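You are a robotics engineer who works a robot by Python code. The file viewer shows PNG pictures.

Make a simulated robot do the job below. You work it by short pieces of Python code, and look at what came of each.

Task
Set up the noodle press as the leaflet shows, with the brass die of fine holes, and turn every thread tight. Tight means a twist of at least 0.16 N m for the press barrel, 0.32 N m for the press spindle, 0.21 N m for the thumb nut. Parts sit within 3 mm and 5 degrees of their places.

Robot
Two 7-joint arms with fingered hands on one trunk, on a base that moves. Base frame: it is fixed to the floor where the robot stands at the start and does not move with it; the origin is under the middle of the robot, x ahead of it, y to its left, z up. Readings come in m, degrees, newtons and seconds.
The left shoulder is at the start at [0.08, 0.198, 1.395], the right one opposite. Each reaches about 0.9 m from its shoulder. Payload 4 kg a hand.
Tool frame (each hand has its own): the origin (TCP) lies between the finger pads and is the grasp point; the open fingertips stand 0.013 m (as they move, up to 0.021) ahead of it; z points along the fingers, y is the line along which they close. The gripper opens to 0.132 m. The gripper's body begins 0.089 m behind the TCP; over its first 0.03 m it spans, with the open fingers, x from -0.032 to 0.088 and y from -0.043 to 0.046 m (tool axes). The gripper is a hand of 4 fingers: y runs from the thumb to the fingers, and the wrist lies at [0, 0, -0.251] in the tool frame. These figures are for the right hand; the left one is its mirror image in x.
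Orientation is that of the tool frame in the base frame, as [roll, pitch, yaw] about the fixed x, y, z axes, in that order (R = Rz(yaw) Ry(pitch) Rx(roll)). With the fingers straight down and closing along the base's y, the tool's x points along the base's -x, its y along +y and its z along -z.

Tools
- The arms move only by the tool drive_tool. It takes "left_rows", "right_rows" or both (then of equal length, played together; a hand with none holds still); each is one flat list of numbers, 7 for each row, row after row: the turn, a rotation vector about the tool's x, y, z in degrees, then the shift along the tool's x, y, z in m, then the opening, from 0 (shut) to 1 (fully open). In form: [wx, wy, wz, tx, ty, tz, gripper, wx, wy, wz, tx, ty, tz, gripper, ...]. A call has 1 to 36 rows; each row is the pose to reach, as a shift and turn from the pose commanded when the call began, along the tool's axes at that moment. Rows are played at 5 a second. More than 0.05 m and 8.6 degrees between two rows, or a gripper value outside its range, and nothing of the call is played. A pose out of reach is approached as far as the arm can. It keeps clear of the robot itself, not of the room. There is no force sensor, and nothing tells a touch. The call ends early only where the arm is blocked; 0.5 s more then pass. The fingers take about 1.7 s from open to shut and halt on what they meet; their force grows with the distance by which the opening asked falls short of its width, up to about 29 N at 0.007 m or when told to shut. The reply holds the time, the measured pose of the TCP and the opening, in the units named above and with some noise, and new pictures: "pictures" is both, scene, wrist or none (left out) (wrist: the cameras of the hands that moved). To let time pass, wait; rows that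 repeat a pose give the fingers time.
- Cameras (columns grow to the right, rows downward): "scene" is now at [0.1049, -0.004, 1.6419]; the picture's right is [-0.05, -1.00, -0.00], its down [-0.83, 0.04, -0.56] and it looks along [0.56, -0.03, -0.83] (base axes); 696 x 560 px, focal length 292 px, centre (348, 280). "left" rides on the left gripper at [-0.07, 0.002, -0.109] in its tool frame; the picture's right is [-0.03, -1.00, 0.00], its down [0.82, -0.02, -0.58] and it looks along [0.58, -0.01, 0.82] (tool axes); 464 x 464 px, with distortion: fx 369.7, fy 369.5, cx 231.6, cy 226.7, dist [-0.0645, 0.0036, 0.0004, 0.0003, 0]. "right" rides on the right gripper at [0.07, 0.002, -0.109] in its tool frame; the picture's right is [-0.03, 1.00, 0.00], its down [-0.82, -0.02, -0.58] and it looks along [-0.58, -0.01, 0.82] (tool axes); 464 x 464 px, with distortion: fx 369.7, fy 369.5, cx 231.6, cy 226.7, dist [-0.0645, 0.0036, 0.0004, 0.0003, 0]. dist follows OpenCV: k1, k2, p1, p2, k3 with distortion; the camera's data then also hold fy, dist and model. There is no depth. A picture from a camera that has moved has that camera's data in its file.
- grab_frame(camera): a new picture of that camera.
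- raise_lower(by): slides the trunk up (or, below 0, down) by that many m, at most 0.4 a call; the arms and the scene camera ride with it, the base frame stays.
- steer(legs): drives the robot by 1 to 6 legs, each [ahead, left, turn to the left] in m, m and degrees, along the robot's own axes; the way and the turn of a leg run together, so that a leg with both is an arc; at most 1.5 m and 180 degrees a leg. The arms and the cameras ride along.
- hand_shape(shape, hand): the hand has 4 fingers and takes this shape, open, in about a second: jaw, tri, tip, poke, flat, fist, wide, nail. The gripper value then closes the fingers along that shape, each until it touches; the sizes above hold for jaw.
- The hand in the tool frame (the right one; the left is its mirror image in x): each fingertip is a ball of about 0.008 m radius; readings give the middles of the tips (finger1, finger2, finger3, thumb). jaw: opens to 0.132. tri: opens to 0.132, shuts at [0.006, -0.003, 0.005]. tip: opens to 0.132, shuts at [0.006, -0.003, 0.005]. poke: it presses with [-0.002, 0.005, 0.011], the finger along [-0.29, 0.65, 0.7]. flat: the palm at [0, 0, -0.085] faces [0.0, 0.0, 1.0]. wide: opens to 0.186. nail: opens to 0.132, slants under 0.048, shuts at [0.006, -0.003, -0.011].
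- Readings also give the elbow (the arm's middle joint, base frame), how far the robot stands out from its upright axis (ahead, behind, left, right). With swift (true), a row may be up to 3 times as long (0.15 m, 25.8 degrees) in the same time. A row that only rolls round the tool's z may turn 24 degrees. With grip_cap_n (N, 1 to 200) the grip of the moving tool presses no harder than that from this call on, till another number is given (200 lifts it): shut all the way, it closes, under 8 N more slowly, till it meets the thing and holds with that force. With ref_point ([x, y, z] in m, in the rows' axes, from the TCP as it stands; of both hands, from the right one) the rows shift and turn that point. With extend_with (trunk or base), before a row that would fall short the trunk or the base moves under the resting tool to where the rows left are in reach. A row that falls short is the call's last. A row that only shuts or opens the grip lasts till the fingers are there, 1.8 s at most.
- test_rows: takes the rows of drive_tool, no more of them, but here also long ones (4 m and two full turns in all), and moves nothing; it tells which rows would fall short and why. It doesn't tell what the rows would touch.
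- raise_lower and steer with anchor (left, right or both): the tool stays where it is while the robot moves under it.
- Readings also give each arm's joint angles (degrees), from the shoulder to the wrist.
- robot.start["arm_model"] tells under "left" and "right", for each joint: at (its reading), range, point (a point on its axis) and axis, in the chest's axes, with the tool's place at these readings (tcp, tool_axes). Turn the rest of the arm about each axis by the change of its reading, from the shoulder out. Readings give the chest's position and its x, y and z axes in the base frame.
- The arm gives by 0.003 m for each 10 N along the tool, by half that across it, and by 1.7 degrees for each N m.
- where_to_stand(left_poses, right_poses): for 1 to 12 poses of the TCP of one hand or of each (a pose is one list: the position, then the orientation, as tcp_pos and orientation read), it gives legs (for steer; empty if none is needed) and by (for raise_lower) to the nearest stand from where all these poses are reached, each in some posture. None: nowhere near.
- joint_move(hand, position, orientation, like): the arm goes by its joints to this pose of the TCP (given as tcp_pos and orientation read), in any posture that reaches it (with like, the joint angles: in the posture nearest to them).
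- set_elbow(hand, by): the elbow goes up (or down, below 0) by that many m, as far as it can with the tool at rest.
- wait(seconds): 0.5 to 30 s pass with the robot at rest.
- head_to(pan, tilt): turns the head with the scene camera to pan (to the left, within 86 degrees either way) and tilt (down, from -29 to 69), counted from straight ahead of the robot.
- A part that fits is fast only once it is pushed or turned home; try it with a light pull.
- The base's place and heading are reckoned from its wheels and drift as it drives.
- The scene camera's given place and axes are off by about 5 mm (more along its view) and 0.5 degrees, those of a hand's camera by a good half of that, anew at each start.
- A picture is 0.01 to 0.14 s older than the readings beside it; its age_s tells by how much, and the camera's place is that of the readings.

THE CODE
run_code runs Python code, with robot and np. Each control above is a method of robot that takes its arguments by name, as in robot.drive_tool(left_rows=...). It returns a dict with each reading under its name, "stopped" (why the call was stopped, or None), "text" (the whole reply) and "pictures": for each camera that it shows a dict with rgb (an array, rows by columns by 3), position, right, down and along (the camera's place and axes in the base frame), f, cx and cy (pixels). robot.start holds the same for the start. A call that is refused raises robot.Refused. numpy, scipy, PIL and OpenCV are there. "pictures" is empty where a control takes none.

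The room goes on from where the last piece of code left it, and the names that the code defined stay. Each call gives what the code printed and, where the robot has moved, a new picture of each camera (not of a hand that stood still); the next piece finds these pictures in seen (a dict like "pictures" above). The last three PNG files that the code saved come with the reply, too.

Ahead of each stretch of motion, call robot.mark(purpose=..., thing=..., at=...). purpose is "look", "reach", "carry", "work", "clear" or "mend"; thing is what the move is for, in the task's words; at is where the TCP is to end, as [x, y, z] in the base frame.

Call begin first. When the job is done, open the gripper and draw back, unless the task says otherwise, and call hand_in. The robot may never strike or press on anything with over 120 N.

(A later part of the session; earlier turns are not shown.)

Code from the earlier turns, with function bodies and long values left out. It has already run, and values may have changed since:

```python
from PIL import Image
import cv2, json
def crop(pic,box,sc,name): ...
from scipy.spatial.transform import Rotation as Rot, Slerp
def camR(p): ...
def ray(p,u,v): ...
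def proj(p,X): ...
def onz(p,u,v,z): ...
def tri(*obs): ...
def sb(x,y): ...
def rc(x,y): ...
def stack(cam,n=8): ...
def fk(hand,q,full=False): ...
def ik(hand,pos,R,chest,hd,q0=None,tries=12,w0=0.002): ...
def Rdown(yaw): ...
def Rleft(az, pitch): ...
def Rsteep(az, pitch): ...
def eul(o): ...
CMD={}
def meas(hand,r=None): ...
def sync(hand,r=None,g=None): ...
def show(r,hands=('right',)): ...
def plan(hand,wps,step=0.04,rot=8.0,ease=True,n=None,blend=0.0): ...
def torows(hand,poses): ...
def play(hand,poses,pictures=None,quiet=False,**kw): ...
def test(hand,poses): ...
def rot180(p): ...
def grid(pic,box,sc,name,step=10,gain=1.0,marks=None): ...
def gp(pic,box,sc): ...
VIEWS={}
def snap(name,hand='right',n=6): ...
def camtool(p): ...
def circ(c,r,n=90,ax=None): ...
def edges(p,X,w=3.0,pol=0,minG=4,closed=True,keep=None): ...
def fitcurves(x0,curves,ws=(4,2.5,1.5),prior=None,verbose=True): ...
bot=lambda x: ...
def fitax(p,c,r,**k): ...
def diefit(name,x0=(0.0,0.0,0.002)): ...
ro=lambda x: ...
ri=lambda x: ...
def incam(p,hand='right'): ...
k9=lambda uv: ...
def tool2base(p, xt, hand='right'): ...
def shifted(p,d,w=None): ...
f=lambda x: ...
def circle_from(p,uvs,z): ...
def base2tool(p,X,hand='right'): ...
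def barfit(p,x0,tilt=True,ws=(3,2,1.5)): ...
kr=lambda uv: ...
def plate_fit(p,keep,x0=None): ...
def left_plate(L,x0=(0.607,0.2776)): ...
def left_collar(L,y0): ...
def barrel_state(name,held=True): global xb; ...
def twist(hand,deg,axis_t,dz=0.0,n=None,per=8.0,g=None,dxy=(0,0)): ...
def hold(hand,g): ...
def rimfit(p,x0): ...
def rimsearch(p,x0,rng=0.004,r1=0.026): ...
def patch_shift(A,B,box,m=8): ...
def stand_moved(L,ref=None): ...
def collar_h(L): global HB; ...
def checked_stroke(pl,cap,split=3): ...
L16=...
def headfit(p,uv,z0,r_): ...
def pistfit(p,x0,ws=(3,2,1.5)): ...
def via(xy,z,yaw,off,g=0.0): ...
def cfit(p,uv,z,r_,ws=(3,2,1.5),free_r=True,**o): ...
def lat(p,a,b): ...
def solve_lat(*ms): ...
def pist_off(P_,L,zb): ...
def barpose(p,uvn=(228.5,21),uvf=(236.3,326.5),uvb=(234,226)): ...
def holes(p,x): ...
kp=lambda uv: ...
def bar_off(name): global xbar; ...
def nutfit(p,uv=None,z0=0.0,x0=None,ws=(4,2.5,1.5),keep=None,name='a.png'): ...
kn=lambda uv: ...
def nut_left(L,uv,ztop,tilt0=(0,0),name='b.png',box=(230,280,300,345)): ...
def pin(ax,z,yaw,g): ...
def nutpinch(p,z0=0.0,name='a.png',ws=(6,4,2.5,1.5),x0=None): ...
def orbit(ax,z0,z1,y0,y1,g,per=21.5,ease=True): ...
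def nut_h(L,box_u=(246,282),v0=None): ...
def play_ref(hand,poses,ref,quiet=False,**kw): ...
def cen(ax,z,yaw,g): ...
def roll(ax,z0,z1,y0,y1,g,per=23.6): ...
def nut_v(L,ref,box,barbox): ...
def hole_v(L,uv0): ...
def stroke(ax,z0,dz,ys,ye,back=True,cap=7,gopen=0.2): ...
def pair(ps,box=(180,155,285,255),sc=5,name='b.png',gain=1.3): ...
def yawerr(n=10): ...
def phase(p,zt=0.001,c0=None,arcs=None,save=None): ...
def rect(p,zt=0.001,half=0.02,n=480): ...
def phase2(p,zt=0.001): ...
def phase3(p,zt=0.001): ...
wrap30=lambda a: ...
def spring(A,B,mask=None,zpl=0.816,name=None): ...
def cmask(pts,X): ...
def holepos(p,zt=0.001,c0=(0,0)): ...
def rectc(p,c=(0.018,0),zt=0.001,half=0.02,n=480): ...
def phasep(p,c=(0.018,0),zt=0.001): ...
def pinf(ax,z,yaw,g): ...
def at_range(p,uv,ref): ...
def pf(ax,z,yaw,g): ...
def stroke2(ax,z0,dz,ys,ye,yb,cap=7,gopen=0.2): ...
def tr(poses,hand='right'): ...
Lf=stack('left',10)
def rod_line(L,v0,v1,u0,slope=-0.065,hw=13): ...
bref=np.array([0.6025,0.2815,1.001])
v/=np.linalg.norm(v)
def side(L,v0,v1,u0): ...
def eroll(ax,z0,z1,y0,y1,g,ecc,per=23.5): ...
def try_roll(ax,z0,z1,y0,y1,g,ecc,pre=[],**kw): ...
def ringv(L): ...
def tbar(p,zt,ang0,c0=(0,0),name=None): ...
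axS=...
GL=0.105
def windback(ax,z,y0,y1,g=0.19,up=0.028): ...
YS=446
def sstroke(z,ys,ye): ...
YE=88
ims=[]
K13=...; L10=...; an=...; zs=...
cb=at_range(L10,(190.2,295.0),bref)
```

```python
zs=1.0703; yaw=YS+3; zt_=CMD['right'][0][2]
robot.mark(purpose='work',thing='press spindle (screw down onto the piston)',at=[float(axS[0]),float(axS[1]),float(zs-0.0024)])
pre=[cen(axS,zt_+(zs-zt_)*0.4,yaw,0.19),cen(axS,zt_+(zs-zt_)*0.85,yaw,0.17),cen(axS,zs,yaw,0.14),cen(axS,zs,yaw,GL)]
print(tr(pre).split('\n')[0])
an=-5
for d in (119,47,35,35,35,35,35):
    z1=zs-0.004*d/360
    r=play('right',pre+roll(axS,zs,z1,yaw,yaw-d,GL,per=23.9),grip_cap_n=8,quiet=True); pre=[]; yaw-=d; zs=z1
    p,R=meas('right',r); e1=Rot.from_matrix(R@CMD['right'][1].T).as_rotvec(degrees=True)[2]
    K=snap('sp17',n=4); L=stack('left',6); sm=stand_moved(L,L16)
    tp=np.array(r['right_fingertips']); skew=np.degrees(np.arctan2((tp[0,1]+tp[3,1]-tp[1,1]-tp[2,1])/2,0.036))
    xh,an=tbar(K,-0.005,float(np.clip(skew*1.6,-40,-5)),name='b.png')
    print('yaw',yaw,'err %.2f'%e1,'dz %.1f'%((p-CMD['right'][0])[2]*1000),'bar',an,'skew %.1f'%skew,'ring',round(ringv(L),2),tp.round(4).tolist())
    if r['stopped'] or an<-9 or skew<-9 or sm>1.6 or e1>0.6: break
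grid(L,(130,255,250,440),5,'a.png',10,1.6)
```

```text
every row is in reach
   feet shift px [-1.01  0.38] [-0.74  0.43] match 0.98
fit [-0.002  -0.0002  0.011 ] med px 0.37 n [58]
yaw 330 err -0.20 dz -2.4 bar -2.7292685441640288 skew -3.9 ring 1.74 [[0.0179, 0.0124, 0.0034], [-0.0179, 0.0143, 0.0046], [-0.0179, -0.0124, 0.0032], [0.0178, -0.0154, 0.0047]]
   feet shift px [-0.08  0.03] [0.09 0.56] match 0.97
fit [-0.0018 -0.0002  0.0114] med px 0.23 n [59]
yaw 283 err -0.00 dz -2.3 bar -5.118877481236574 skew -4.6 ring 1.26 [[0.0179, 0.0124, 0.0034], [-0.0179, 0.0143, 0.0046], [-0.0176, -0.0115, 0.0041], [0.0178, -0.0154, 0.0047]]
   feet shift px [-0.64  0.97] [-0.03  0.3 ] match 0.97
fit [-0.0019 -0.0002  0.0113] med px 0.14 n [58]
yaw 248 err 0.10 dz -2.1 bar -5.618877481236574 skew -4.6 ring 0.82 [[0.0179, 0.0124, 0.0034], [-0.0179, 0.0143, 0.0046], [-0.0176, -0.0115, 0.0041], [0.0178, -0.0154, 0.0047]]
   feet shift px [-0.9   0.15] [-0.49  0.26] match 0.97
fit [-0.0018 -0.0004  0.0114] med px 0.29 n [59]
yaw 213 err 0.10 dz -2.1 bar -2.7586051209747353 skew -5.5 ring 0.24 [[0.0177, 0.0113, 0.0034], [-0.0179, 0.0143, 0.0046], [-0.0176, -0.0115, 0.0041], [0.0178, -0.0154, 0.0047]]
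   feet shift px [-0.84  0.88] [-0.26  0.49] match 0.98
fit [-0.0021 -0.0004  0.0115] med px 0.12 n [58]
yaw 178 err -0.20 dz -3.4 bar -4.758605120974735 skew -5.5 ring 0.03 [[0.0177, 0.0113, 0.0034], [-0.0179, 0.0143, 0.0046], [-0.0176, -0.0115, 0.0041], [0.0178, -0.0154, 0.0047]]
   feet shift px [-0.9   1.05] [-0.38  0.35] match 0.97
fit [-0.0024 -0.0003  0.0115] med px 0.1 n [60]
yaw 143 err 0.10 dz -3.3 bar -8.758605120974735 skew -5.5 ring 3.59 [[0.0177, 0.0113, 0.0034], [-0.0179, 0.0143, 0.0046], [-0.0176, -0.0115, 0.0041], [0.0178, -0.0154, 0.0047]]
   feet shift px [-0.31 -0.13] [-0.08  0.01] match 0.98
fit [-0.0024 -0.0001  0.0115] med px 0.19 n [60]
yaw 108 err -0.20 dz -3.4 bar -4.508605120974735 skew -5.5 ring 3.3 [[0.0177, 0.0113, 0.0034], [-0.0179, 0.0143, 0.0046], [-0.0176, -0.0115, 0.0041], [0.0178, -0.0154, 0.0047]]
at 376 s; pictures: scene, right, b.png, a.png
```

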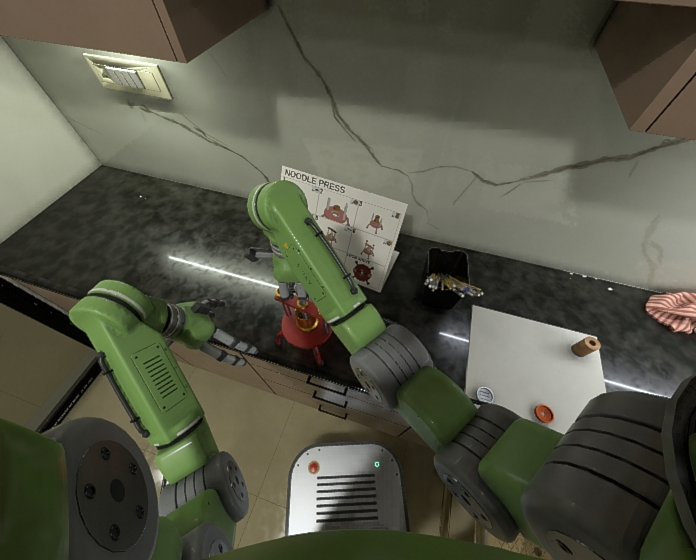

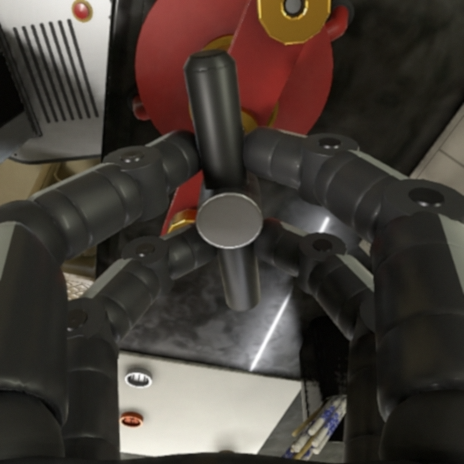

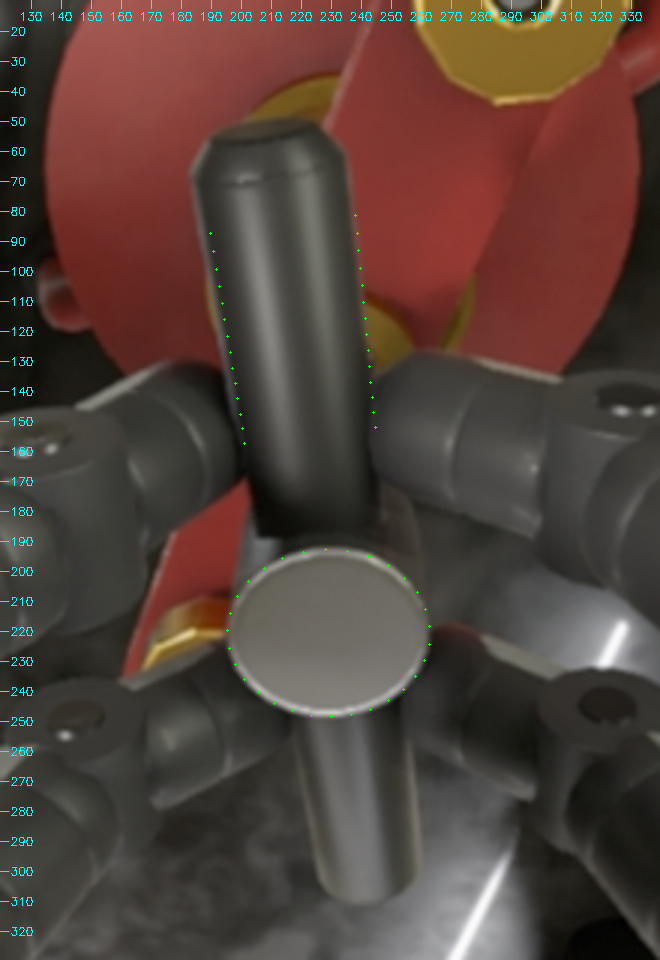

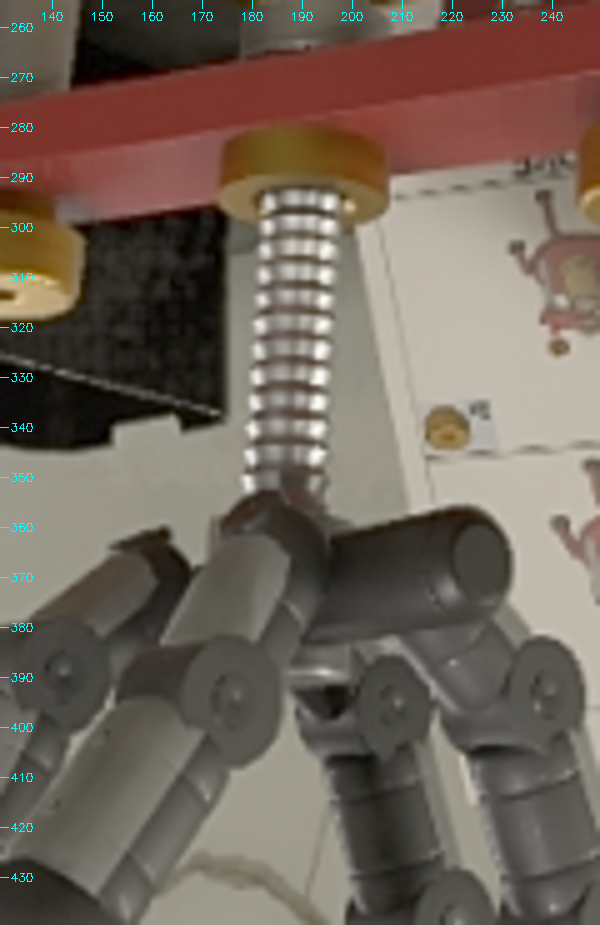

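```python
L11=stack('left',12); ims=[]
for p in (Lf,L10,L11):
    grid(p,(172,240,212,285),13,'a.png',5,2.0); ims.append(np.array(Image.open('a.png')))
Image.fromarray(np.hstack(ims)).save('a.png')
for p in (L10,L11):
    print('head',patch_shift(Lf,p,(176,250,208,261),m=5)[0],'bush',patch_shift(Lf,p,(172,276,209,290),m=5)[0],'barrel',patch_shift(Lf,p,(164,222,228,240),m=5)[0])
ims=[]
for nm in ('P1','P2','P9','P10'):
    ims.append(VIEWS[nm]['rgb'])
Image.fromarray(np.hstack(ims)).save('b.png')
```

```text
head [-1.4258  1.0668] bush [-1.4983  1.0784] barrel [-1.3789  1.1812]
head [-1.031   0.9541] bush [-1.3616  1.0647] barrel [-1.1222  1.1285]
at 376 s; pictures: a.png, b.png
```

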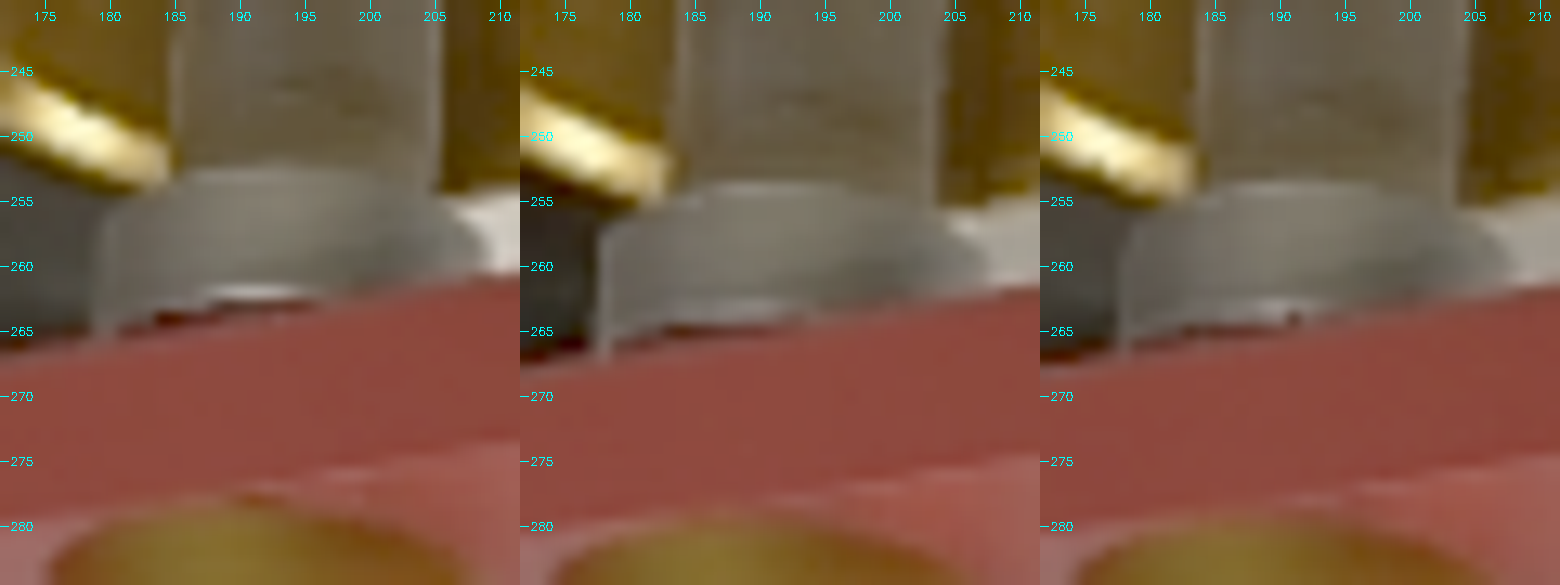

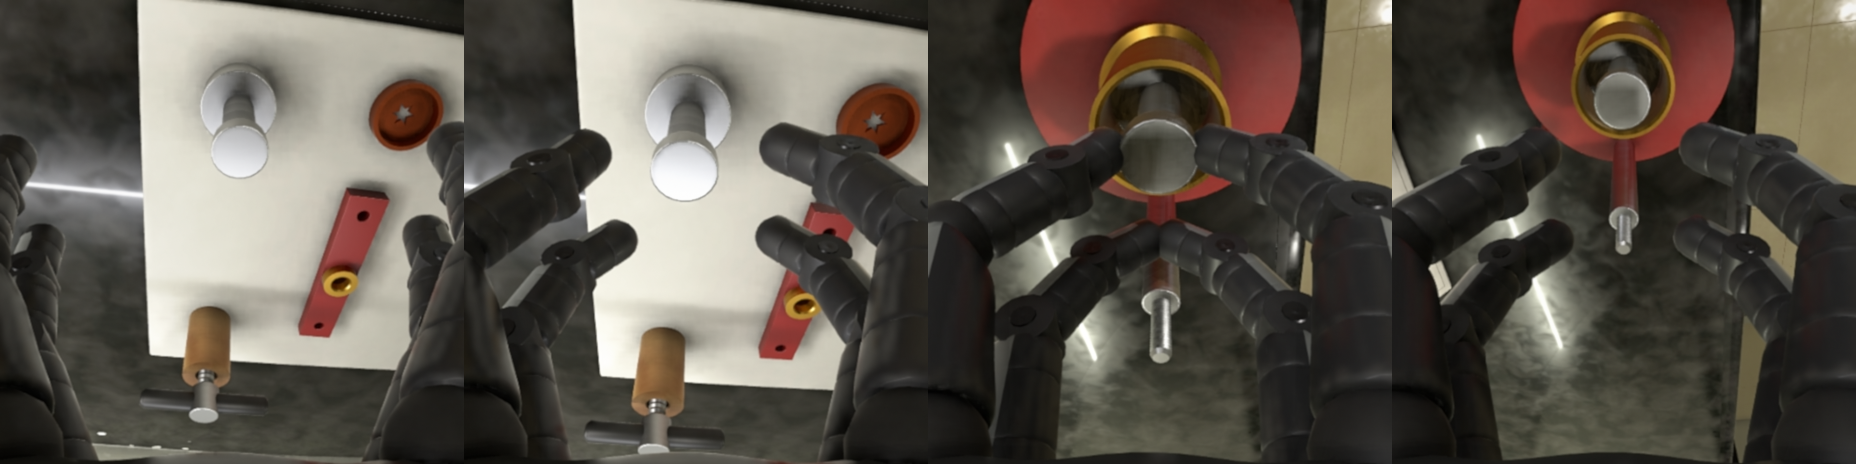

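```python
print(zs,yaw)
r=windback(axS,zs+0.002,yaw,yaw+5+180); yaw=yaw+185
K13=snap('sp18',n=4); xh,an=tbar(K13,0.023,0); print('bar angle at top',an)
if r and not r['stopped'] and abs(an)<8:
    zs=zs+0.0025; zt_=CMD['right'][0][2]; yaw-=an
    r=play('right',[cen(axS,zt_+(zs-zt_)*0.4,yaw,0.19),cen(axS,zt_+(zs-zt_)*0.85,yaw,0.17),cen(axS,zs,yaw,0.15)])
    K=snap('sp19',n=6); xh,an=tbar(K,-0.005,0,name='b.png'); print(an,np.round(r['right_fingertips'],4).tolist())
    L=stack('left',8); grid(L,(130,325,250,425),8,'a.png',10,1.8)
```

```text
1.0665111111111105 108
t 378.6 stopped None
  right [0.6012, 0.281, 1.0947] [179.9, 0.1, -66.6] w 0.0253 q [-36.3, 8.6, 85.7, 13.7, 127.7, 138.0, -17.5]
  err mm [-1.2627 -0.7477 -1.8111] deg [0.05 0.13 0.4 ]
fit [ 0.0019 -0.      0.011 ] med px 0.2 n [59]
bar angle at top 0.0
t 379.7 stopped None
  right [0.6011, 0.2804, 1.0684] [179.9, 0.2, -66.9] w 0.0199 q [-36.3, 6.8, 81.9, 17.2, 130.4, 134.2, -14.6]
  err mm [-1.3627 -1.3477 -0.6111] deg [0.14 0.17 0.1 ]
fit [ 0.0027 -0.0004  0.011 ] med px 0.28 n [58]
0.25 [[0.0184, 0.0165, 0.0052], [-0.0175, 0.0176, 0.005], [-0.018, -0.0174, 0.0044], [0.0189, -0.018, 0.0046]]
at 380 s; pictures: scene, right, b.png, a.png
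```

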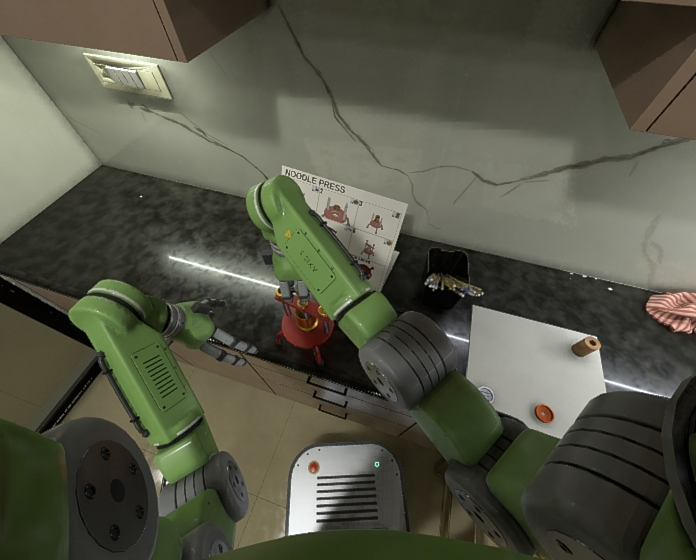

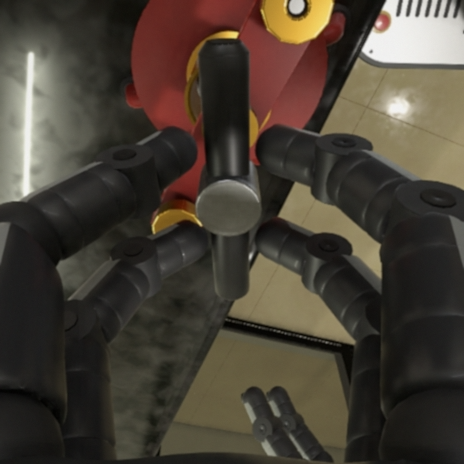

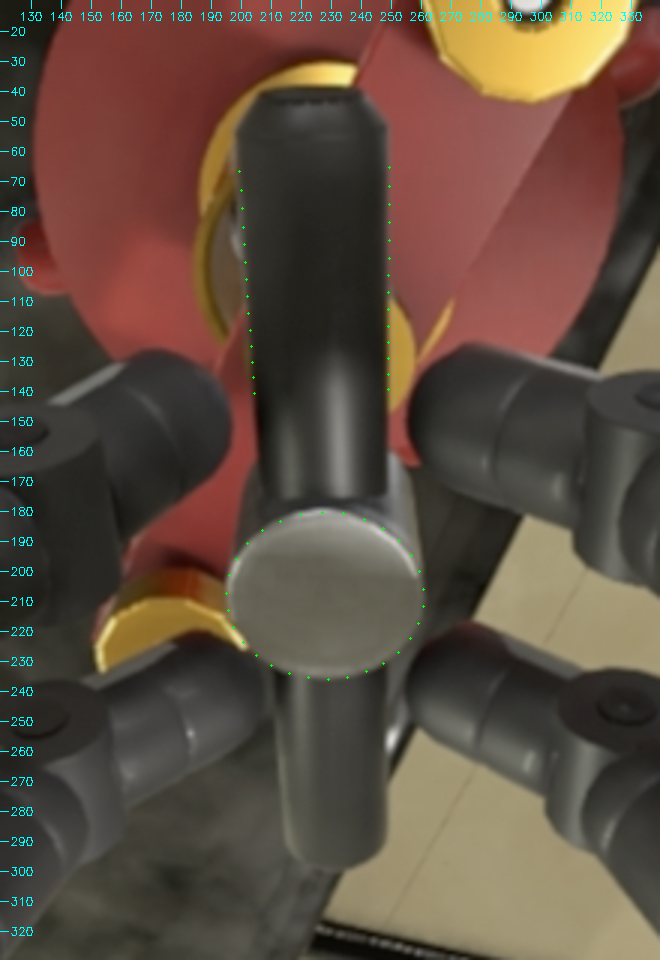

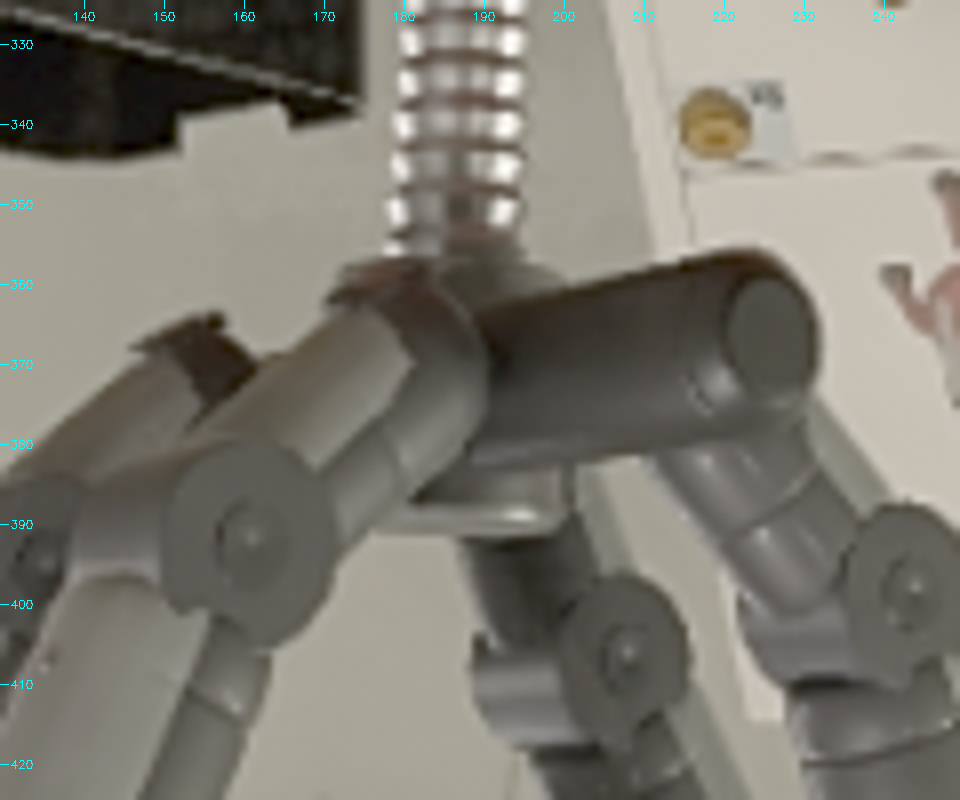

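```python
zs-=0.0005; ims=[]
robot.mark(purpose='work',thing='press spindle (tighten)',at=[float(axS[0]),float(axS[1]),float(zs-0.0007)])
pre=[cen(axS,zs,yaw,0.10)]; e1=0; skew=0; y00=yaw
while yaw>y00-130:
    d=22 if (skew>-7 and e1<0.35) else 8
    z1=zs-0.004*d/360*(1 if d>10 else 0.5)
    r=play('right',pre+roll(axS,zs,z1,yaw,yaw-d,0.10,per=12),grip_cap_n=29,quiet=True); pre=[]; yaw-=d; zs=z1
    p,R=meas('right',r); e1=Rot.from_matrix(R@CMD['right'][1].T).as_rotvec(degrees=True)[2]
    K=snap('sp20',n=4); L=stack('left',6); sm=stand_moved(L,L16)
    tp=np.array(r['right_fingertips']); skew=np.degrees(np.arctan2((tp[0,1]+tp[3,1]-tp[1,1]-tp[2,1])/2,0.036))
    ims.append(K['rgb'][20:330,130:330])
    print('yaw',yaw,'err %.2f'%e1,'dp',((p-CMD['right'][0])*1000).round(1),'skew %.1f'%skew,'ring',round(ringv(L),2),tp.round(4).tolist())
    if r['stopped'] or sm>1.8 or e1>0.75 or skew<-17 or abs((p-CMD['right'][0])[2])>0.0045: break
Image.fromarray(np.hstack(ims)).save('b.png')
grid(L,(130,255,250,440),5,'a.png',10,1.6)
```

```text
feet shift px [-1.09  0.71] [-0.31  0.77] match 0.98
yaw 271.0 err 0.20 dp [-1.  -1.3  0.1] skew 0.2 ring 2.75 [[0.0181, 0.0121, 0.003], [-0.0185, 0.0114, 0.0045], [-0.0174, -0.0125, 0.0043], [0.0183, -0.0129, 0.0042]]
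   feet shift px [-0.39  0.11] [-0.26 -0.59] match 0.97
yaw 249.0 err 0.40 dp [-0.3  0.2  1.1] skew -10.4 ring 2.95 [[0.0176, 0.0081, 0.0032], [-0.0179, 0.0155, 0.0038], [-0.0178, -0.0099, 0.0027], [0.0164, -0.0157, 0.0053]]
   feet shift px [-0.42  0.1 ] [-0.28 -0.54] match 0.97
yaw 241.0 err 0.90 dp [-0.3 -0.   1.4] skew -13.6 ring 2.88 [[0.0176, 0.0081, 0.0032], [-0.0175, 0.0165, 0.0057], [-0.0181, -0.0083, 0.0029], [0.0168, -0.0173, 0.0058]]
at 383 s; pictures: scene, right, b.png, a.png
```

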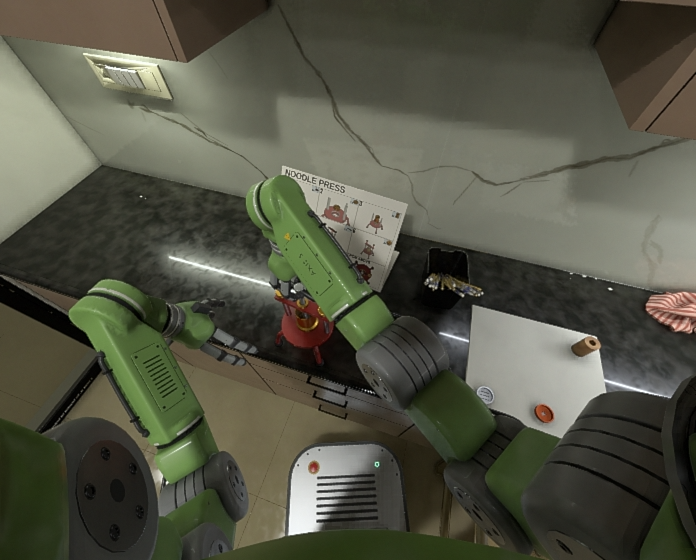

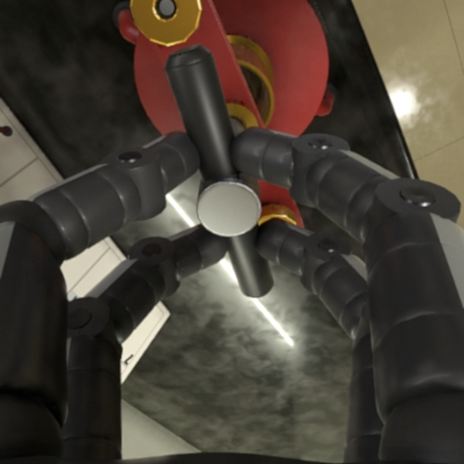

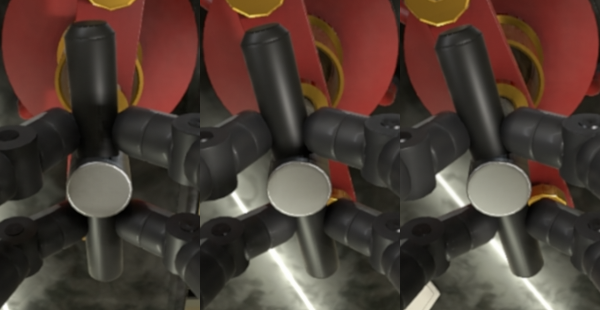

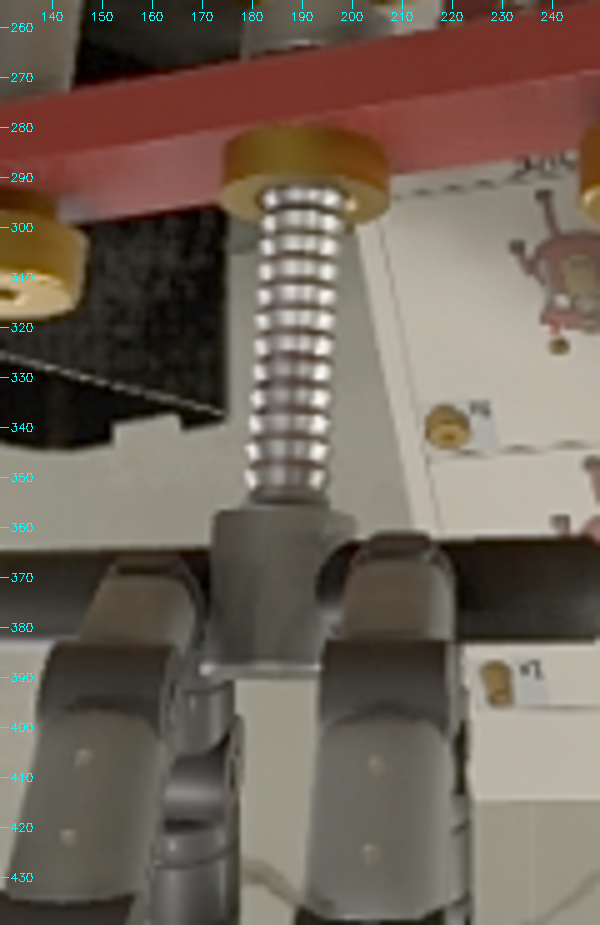

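```python
K0=K; xh,an0=tbar(K,-0.002,-15); print('bar yaw',yaw-an0)
r=play('right',roll(axS,zs,zs-0.0003,yaw,yaw-7,0.10)); yaw-=7; zs-=0.0003
A=snap('sp21',n=10); L=stack('left',6); sm=stand_moved(L,L16); xh,an=tbar(A,-0.002,-18,name='b.png'); print('bar yaw',yaw-an,np.round(r['right_fingertips'],4).tolist())
grid(L,(130,255,250,440),5,'a.png',10,1.6)
```

```text
fit [ 0.0006 -0.0003  0.0111] med px 0.18 n [55]
bar yaw 254.0
t 383.4 stopped None
  right [0.6023, 0.282, 1.0695] [179.8, 0.2, -124.9] w 0.0163 q [-36.3, 7.4, 72.8, 30.7, 123.7, 143.3, 36.7]
  err mm [-0.1627  0.2523  1.8222] deg [0.28 0.05 1.1 ]
   feet shift px [-0.52 -0.26] [-0.14  0.13] match 0.97
fit [ 0.001  -0.0004  0.0111] med px 0.17 n [57]
bar yaw 247.75 [[0.0176, 0.0081, 0.0032], [-0.0175, 0.0165, 0.0057], [-0.0181, -0.0083, 0.0029], [0.0168, -0.0173, 0.0058]]
at 383 s; pictures: scene, right, b.png, a.png
```

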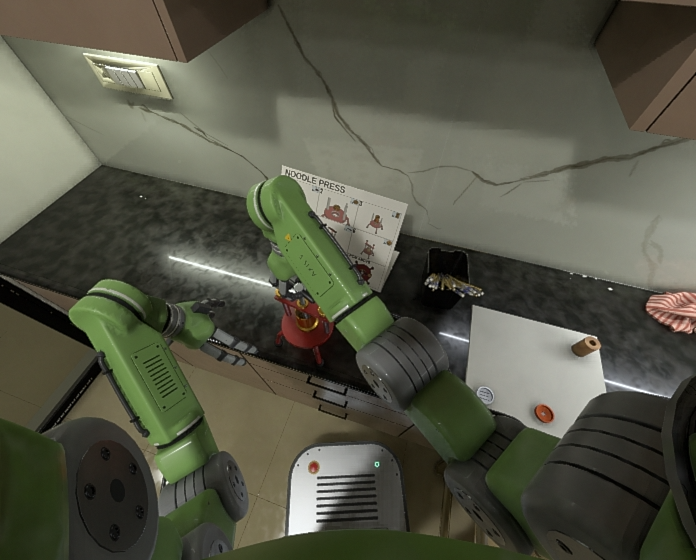

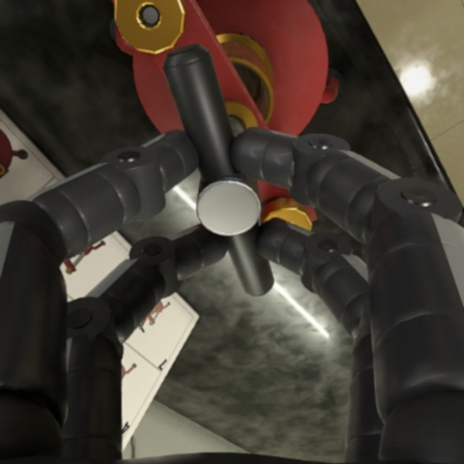

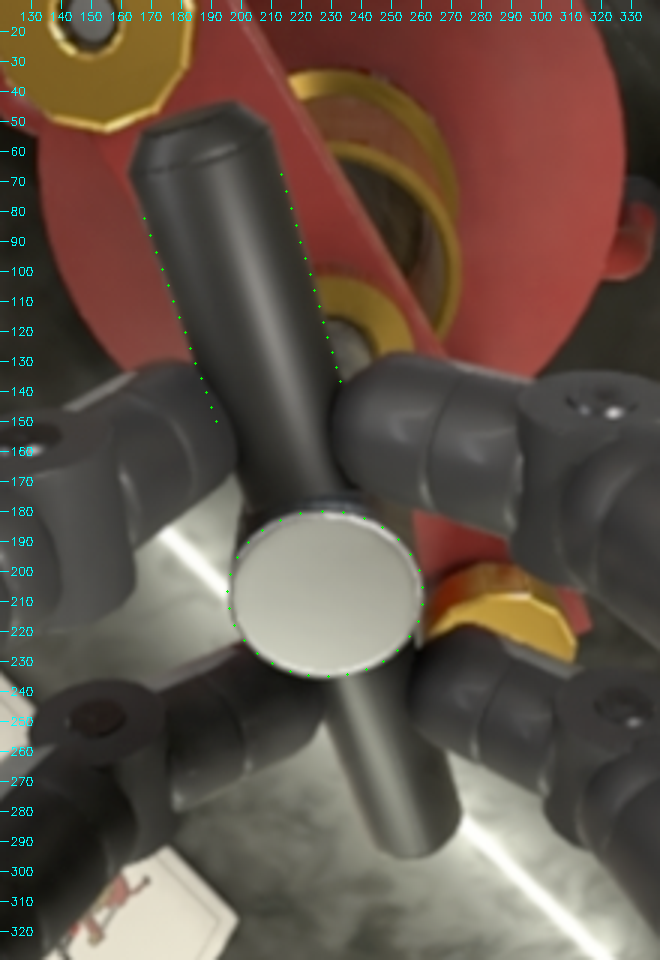

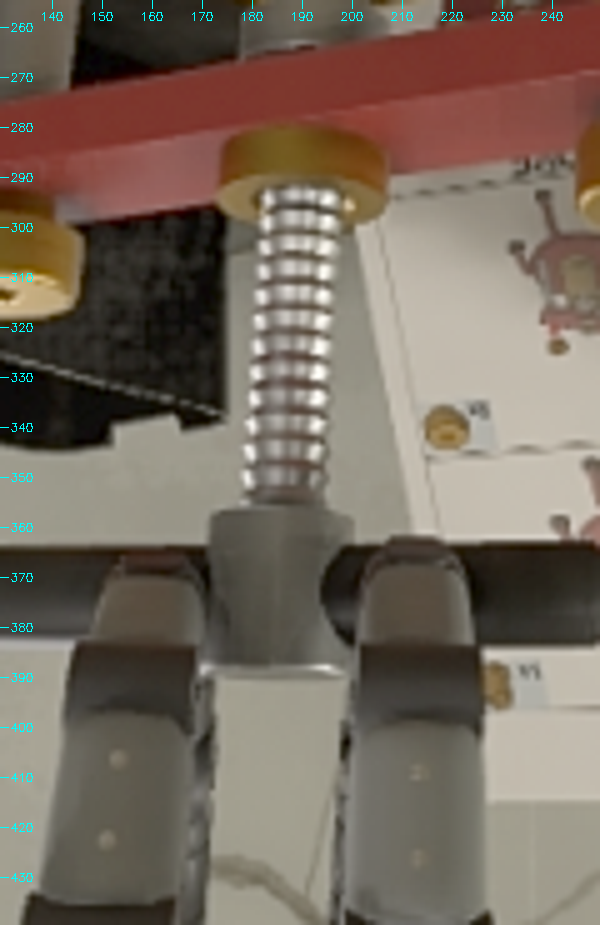

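```python
r=play('right',roll(axS,zs,zs-0.0003,yaw,yaw-6,0.10)); yaw-=6; zs-=0.0003
A=snap('sp22',n=10); L=stack('left',6); sm=stand_moved(L,L16); xh,an=tbar(A,-0.002,-15); print('bar yaw',yaw-an,np.round(r['right_fingertips'],4).tolist())
robot.mark(purpose='clear',thing='press spindle',at=[float(v) for v in CMD['right'][0]])
r=play('right',hold('right',0.3))
B=snap('sp23',n=10); xh,an=tbar(B,-0.002,-15,name='b.png'); print('bar yaw',yaw-an)
def cmask2(pts,X):
    u,v=pts.T
    fing=(v>105+np.abs(u-232)*0.22)&~((np.abs(u-232)<70)&(v>320)&(v<440))
    return ~fing&(X[:,0]>0.53)&(X[:,0]<0.83)&~((u>140)&(u<250)&(v<200))
s=spring(A,B,cmask2,name='a.png'); print('torque ~',-s/1.7)
L=stack('left',6); print(stand_moved(L,L16),ringv(L))
```

```text
t 384.1 stopped None
  right [0.6023, 0.2821, 1.0696] [-179.9, 0.4, -130.1] w 0.0167 q [-36.4, 7.6, 71.7, 32.0, 122.8, 144.1, 41.4]
  err mm [-0.1627  0.3523  2.2222] deg [ 0.24 -0.34  1.9 ]
   feet shift px [-0.33  0.05] [-0.2  -0.55] match 0.97
fit [ 0.0011 -0.0006  0.0111] med px 0.24 n [55]
bar yaw 255.0 [[0.0187, 0.007, 0.002], [-0.0179, 0.0183, 0.0049], [-0.0181, -0.0073, 0.0022], [0.0173, -0.0181, 0.0047]]
t 385.2 stopped None
  right [0.6002, 0.2828, 1.0656] [-179.9, 0.1, -132.0] w 0.0418 q [-36.4, 7.6, 71.2, 32.4, 122.8, 144.2, 43.2]
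  err mm [-2.2627  1.0523 -1.7778] deg [ 0.01 -0.14 -0.  ]
fit [-0.0007 -0.0009  0.0112] med px 0.27 n [57]
bar yaw 248.25
  spring rot [-0.262 -0.127 -1.741] shift [-3.33  2.8  -2.46] n 152 inl 115
torque ~ 1.024095694157498
   feet shift px [-0.61 -0.25] [-0.18  0.09] match 0.97
0.60978186 2.6476872355298386
at 385 s; pictures: scene, right, b.png, a.png
```

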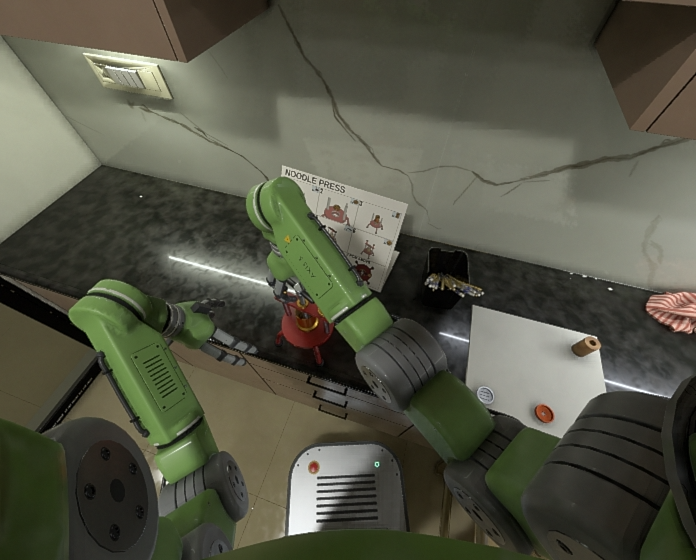

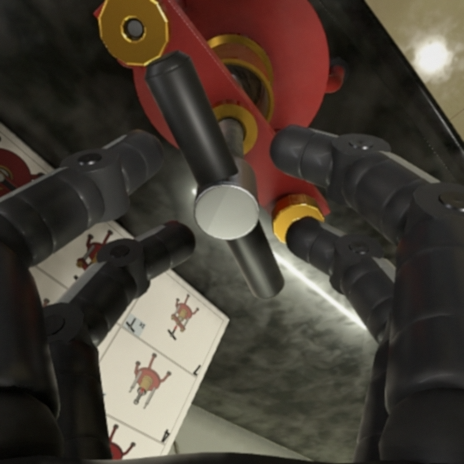

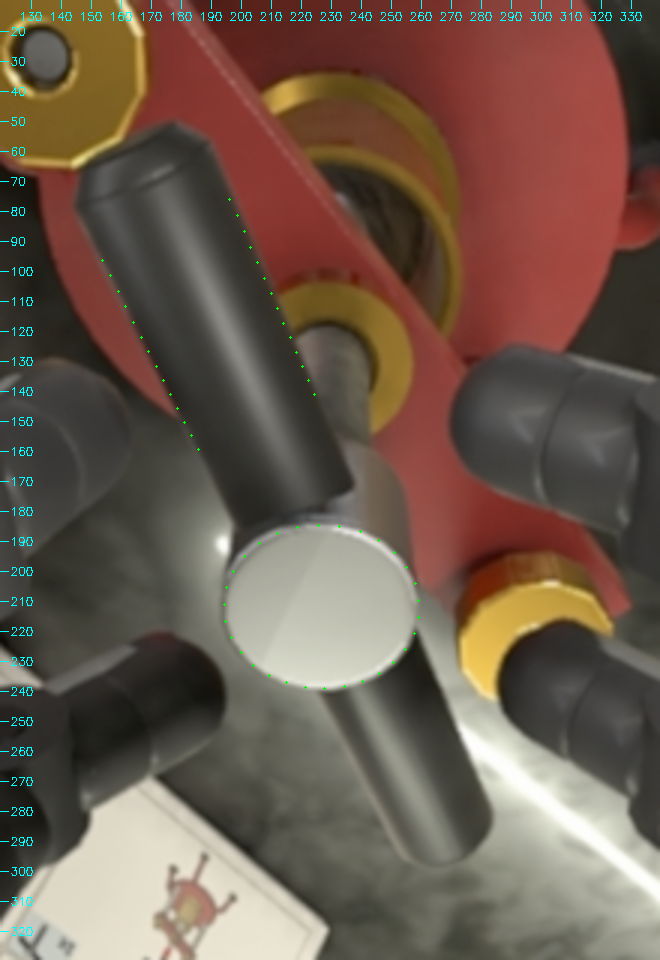

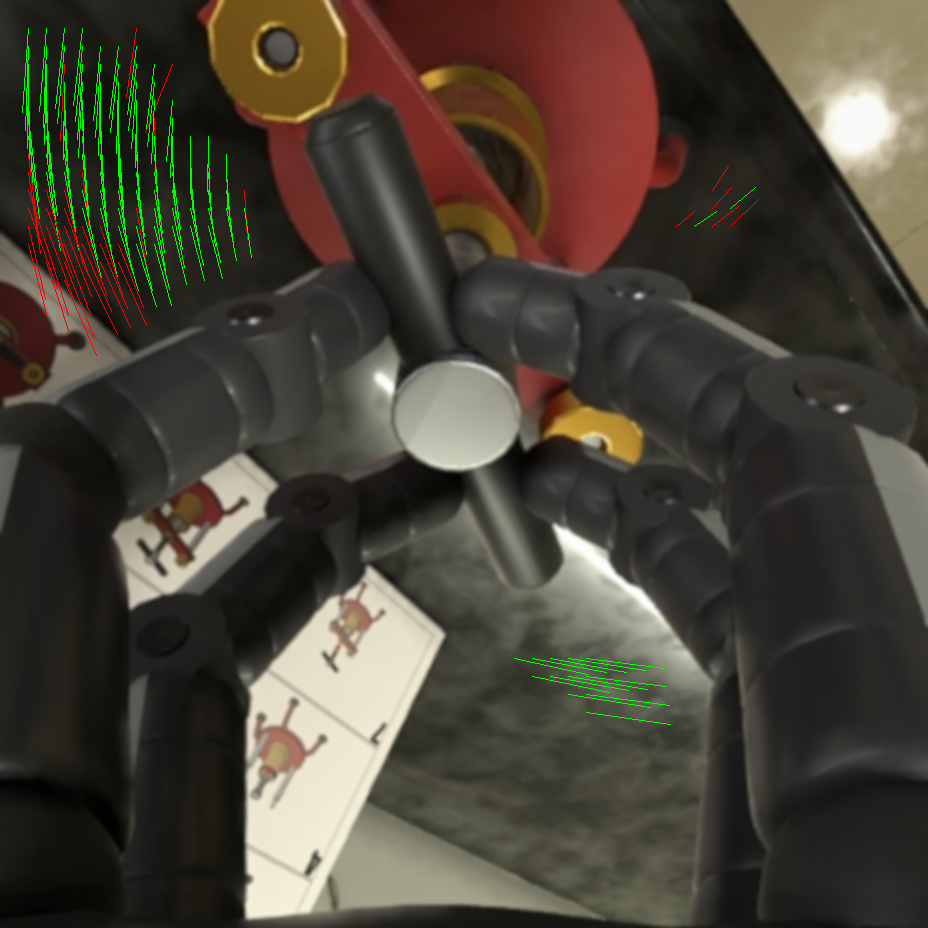

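```python
ims=[]
for nm in ('B9','B10','Bs0','Bs1','B11','B12'):
    p=VIEWS[nm]; pt,Rt=p['tool']; pc,Rc=p['cmd']
    print(nm,pt.round(4),'yaw %.2f'%np.degrees(np.arctan2(Rt[1,0],Rt[0,0])),'cmd %.2f'%np.degrees(np.arctan2(Rc[1,0],Rc[0,0])),pc.round(4),p['tips'][:,1].round(4))
    ims.append(cv2.resize(p['rgb'],(400,400)))
Image.fromarray(np.vstack([np.hstack(ims[:3]),np.hstack(ims[3:])])).save('a.png')
```

```text
B9 [0.6012 0.2787 0.9519] yaw -138.40 cmd -138.60 [0.6013 0.2807 0.9532] [ 0.0352  0.0339 -0.0345 -0.0351]
B10 [0.6018 0.2778 0.9527] yaw -48.30 cmd -48.60 [0.603  0.2795 0.9532] [ 0.0352  0.0339 -0.0345 -0.0351]
Bs0 [0.6016 0.2775 0.9505] yaw -138.30 cmd -138.60 [0.6015 0.2802 0.9525] [ 0.0238  0.0272 -0.0256 -0.0232]
Bs1 [0.6013 0.2797 0.951 ] yaw -138.60 cmd -138.60 [0.6015 0.2802 0.9521] [ 0.0238  0.026  -0.0256 -0.0242]
B11 [0.5988 0.2778 0.9481] yaw -137.70 cmd -138.60 [0.6015 0.2802 0.9495] [ 0.0197  0.0283 -0.0291 -0.0193]
B12 [0.6023 0.2789 0.949 ] yaw -138.30 cmd -138.60 [0.6015 0.2802 0.9495] [ 0.0364  0.0356 -0.0358 -0.0364]
at 385 s; pictures: a.png
```

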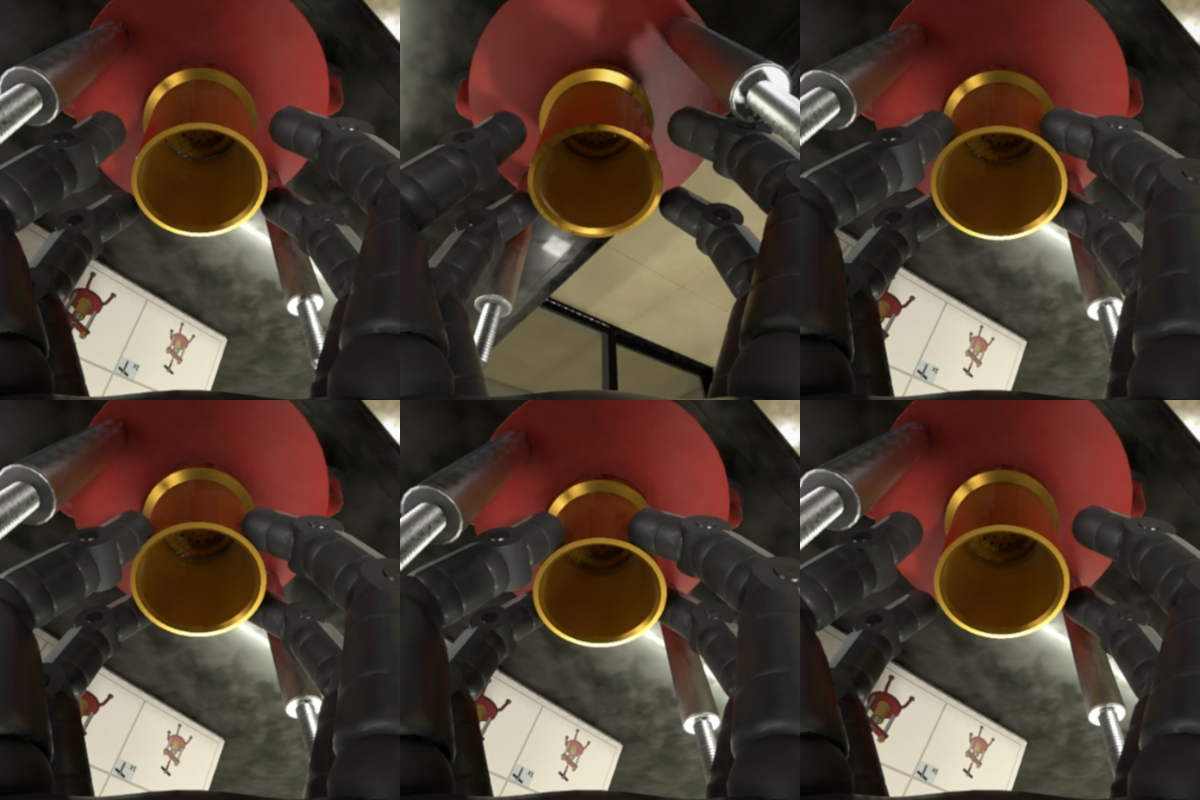

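```python
def cm3(pts,X):
    u,v=pts.T
    return (((u>262)&(u<322)&(v>300)&(v<440))|((u>395)&(u<440)&(v>50)&(v<115))|((u>10)&(u<60)&(v>10)&(v<45))|((u>10)&(u<70)&(v>135)&(v<160)))&(X[:,0]>0.52)&(X[:,0]<0.9)
s=spring(VIEWS['B11'],VIEWS['B12'],cm3,name='a.png'); print(-s/1.7)
# second gauge: features on the upright leaflet and the counter, free 6-dof from depth-known points
A_,B_=VIEWS['B11'],VIEWS['B12']
for bx in ((175,375,230,430),(135,405,175,445),(80,335,115,385)):
    print(bx,patch_shift(A_,B_,bx,m=18 if bx[3]<=440 else 15))
```

```text
spring rot [ 0.05  -0.162 -0.849] shift [2.83 3.04 0.58] n 90 inl 82
0.49959140598685925
(175, 375, 230, 430) (array([ 4.9656, -3.5814], dtype=float32), 0.9899379014968872)
(135, 405, 175, 445) (array([ 5.0406, -3.3552], dtype=float32), 0.9911336302757263)
(80, 335, 115, 385) (array([ 4.1264, -3.0499], dtype=float32), 0.8621125817298889)
at 385 s; pictures: a.png
```

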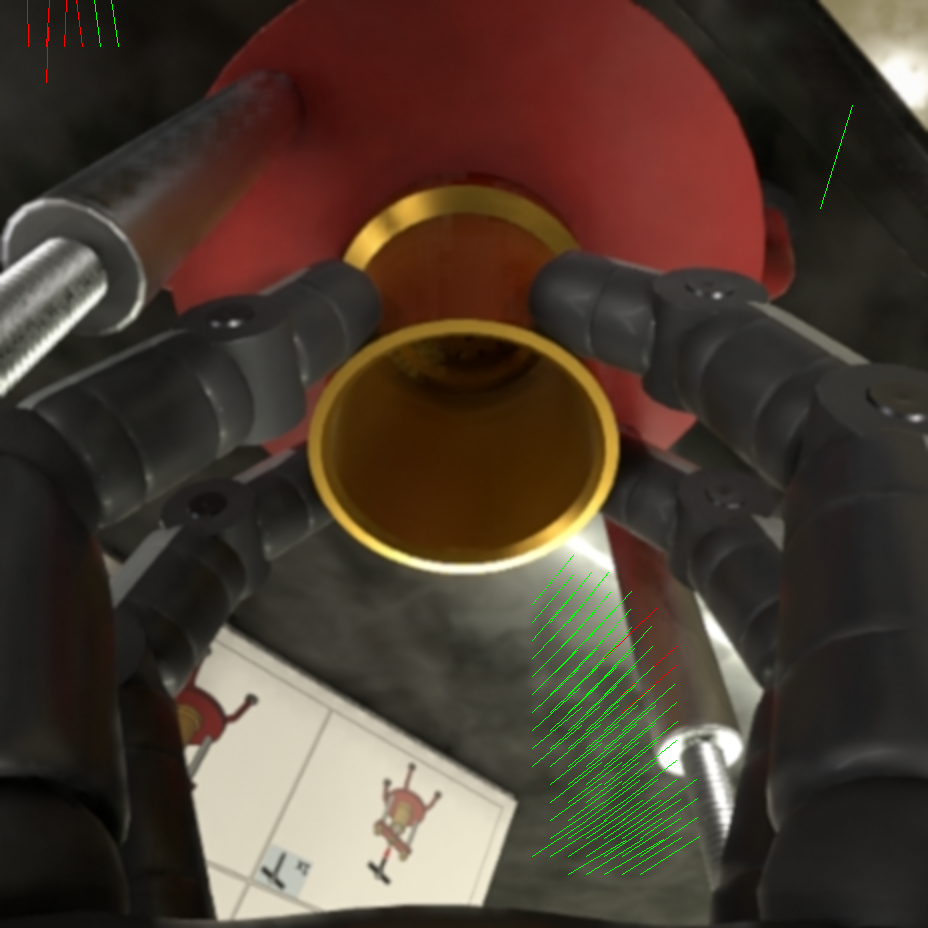

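```python
p0,R0,_=CMD['right']
path=plan('right',[(p0+[0,0,0.03],R0,0.32),((0.635,0.235,1.105),R0,0.6),((0.685,0.13,1.09),R0,1.0)],step=0.028)
t_=tr(path); print(len(path),t_); print([np.round(p[0],3).tolist() for p in path[:4]])
if 'every row is in reach' in t_:
    robot.mark(purpose='clear',thing='press spindle',at=[0.685,0.13,1.09])
    r=play('right',path)
    Lz=stack('left',10); Sz=stack('scene',8); print(stand_moved(Lz,L16),ringv(Lz))
    Image.fromarray(Lz['rgb']).rotate(180).resize((928,928),Image.BICUBIC).save('a.png')
    grid(Sz,(250,150,696,460),2.6,'b.png',50,1.2)
```

```text
9 every row is in reach
right fingertips at the last pose, as now bent (base frame): [[0.654, 0.134, 1.084], [0.675, 0.163, 1.084], [0.715, 0.127, 1.084], [0.695, 0.097, 1.084]]
[[0.602, 0.282, 1.083], [0.603, 0.281, 1.099], [0.618, 0.261, 1.103], [0.636, 0.234, 1.105]]
t 387.6 stopped None
  right [0.6829, 0.1298, 1.0877] [180.0, 0.2, -131.9] w 0.123 q [-16.1, -11.2, 91.5, 34.1, 116.8, 151.6, 16.8]
  err mm [-2.1 -0.2 -2.3] deg [ 0.15 -0.13  0.1 ]
   feet shift px [-0.31 -0.14] [ 0.04 -0.18] match 0.98
0.31176078 2.48151632760478
at 388 s; pictures: scene, right, a.png, b.png
```

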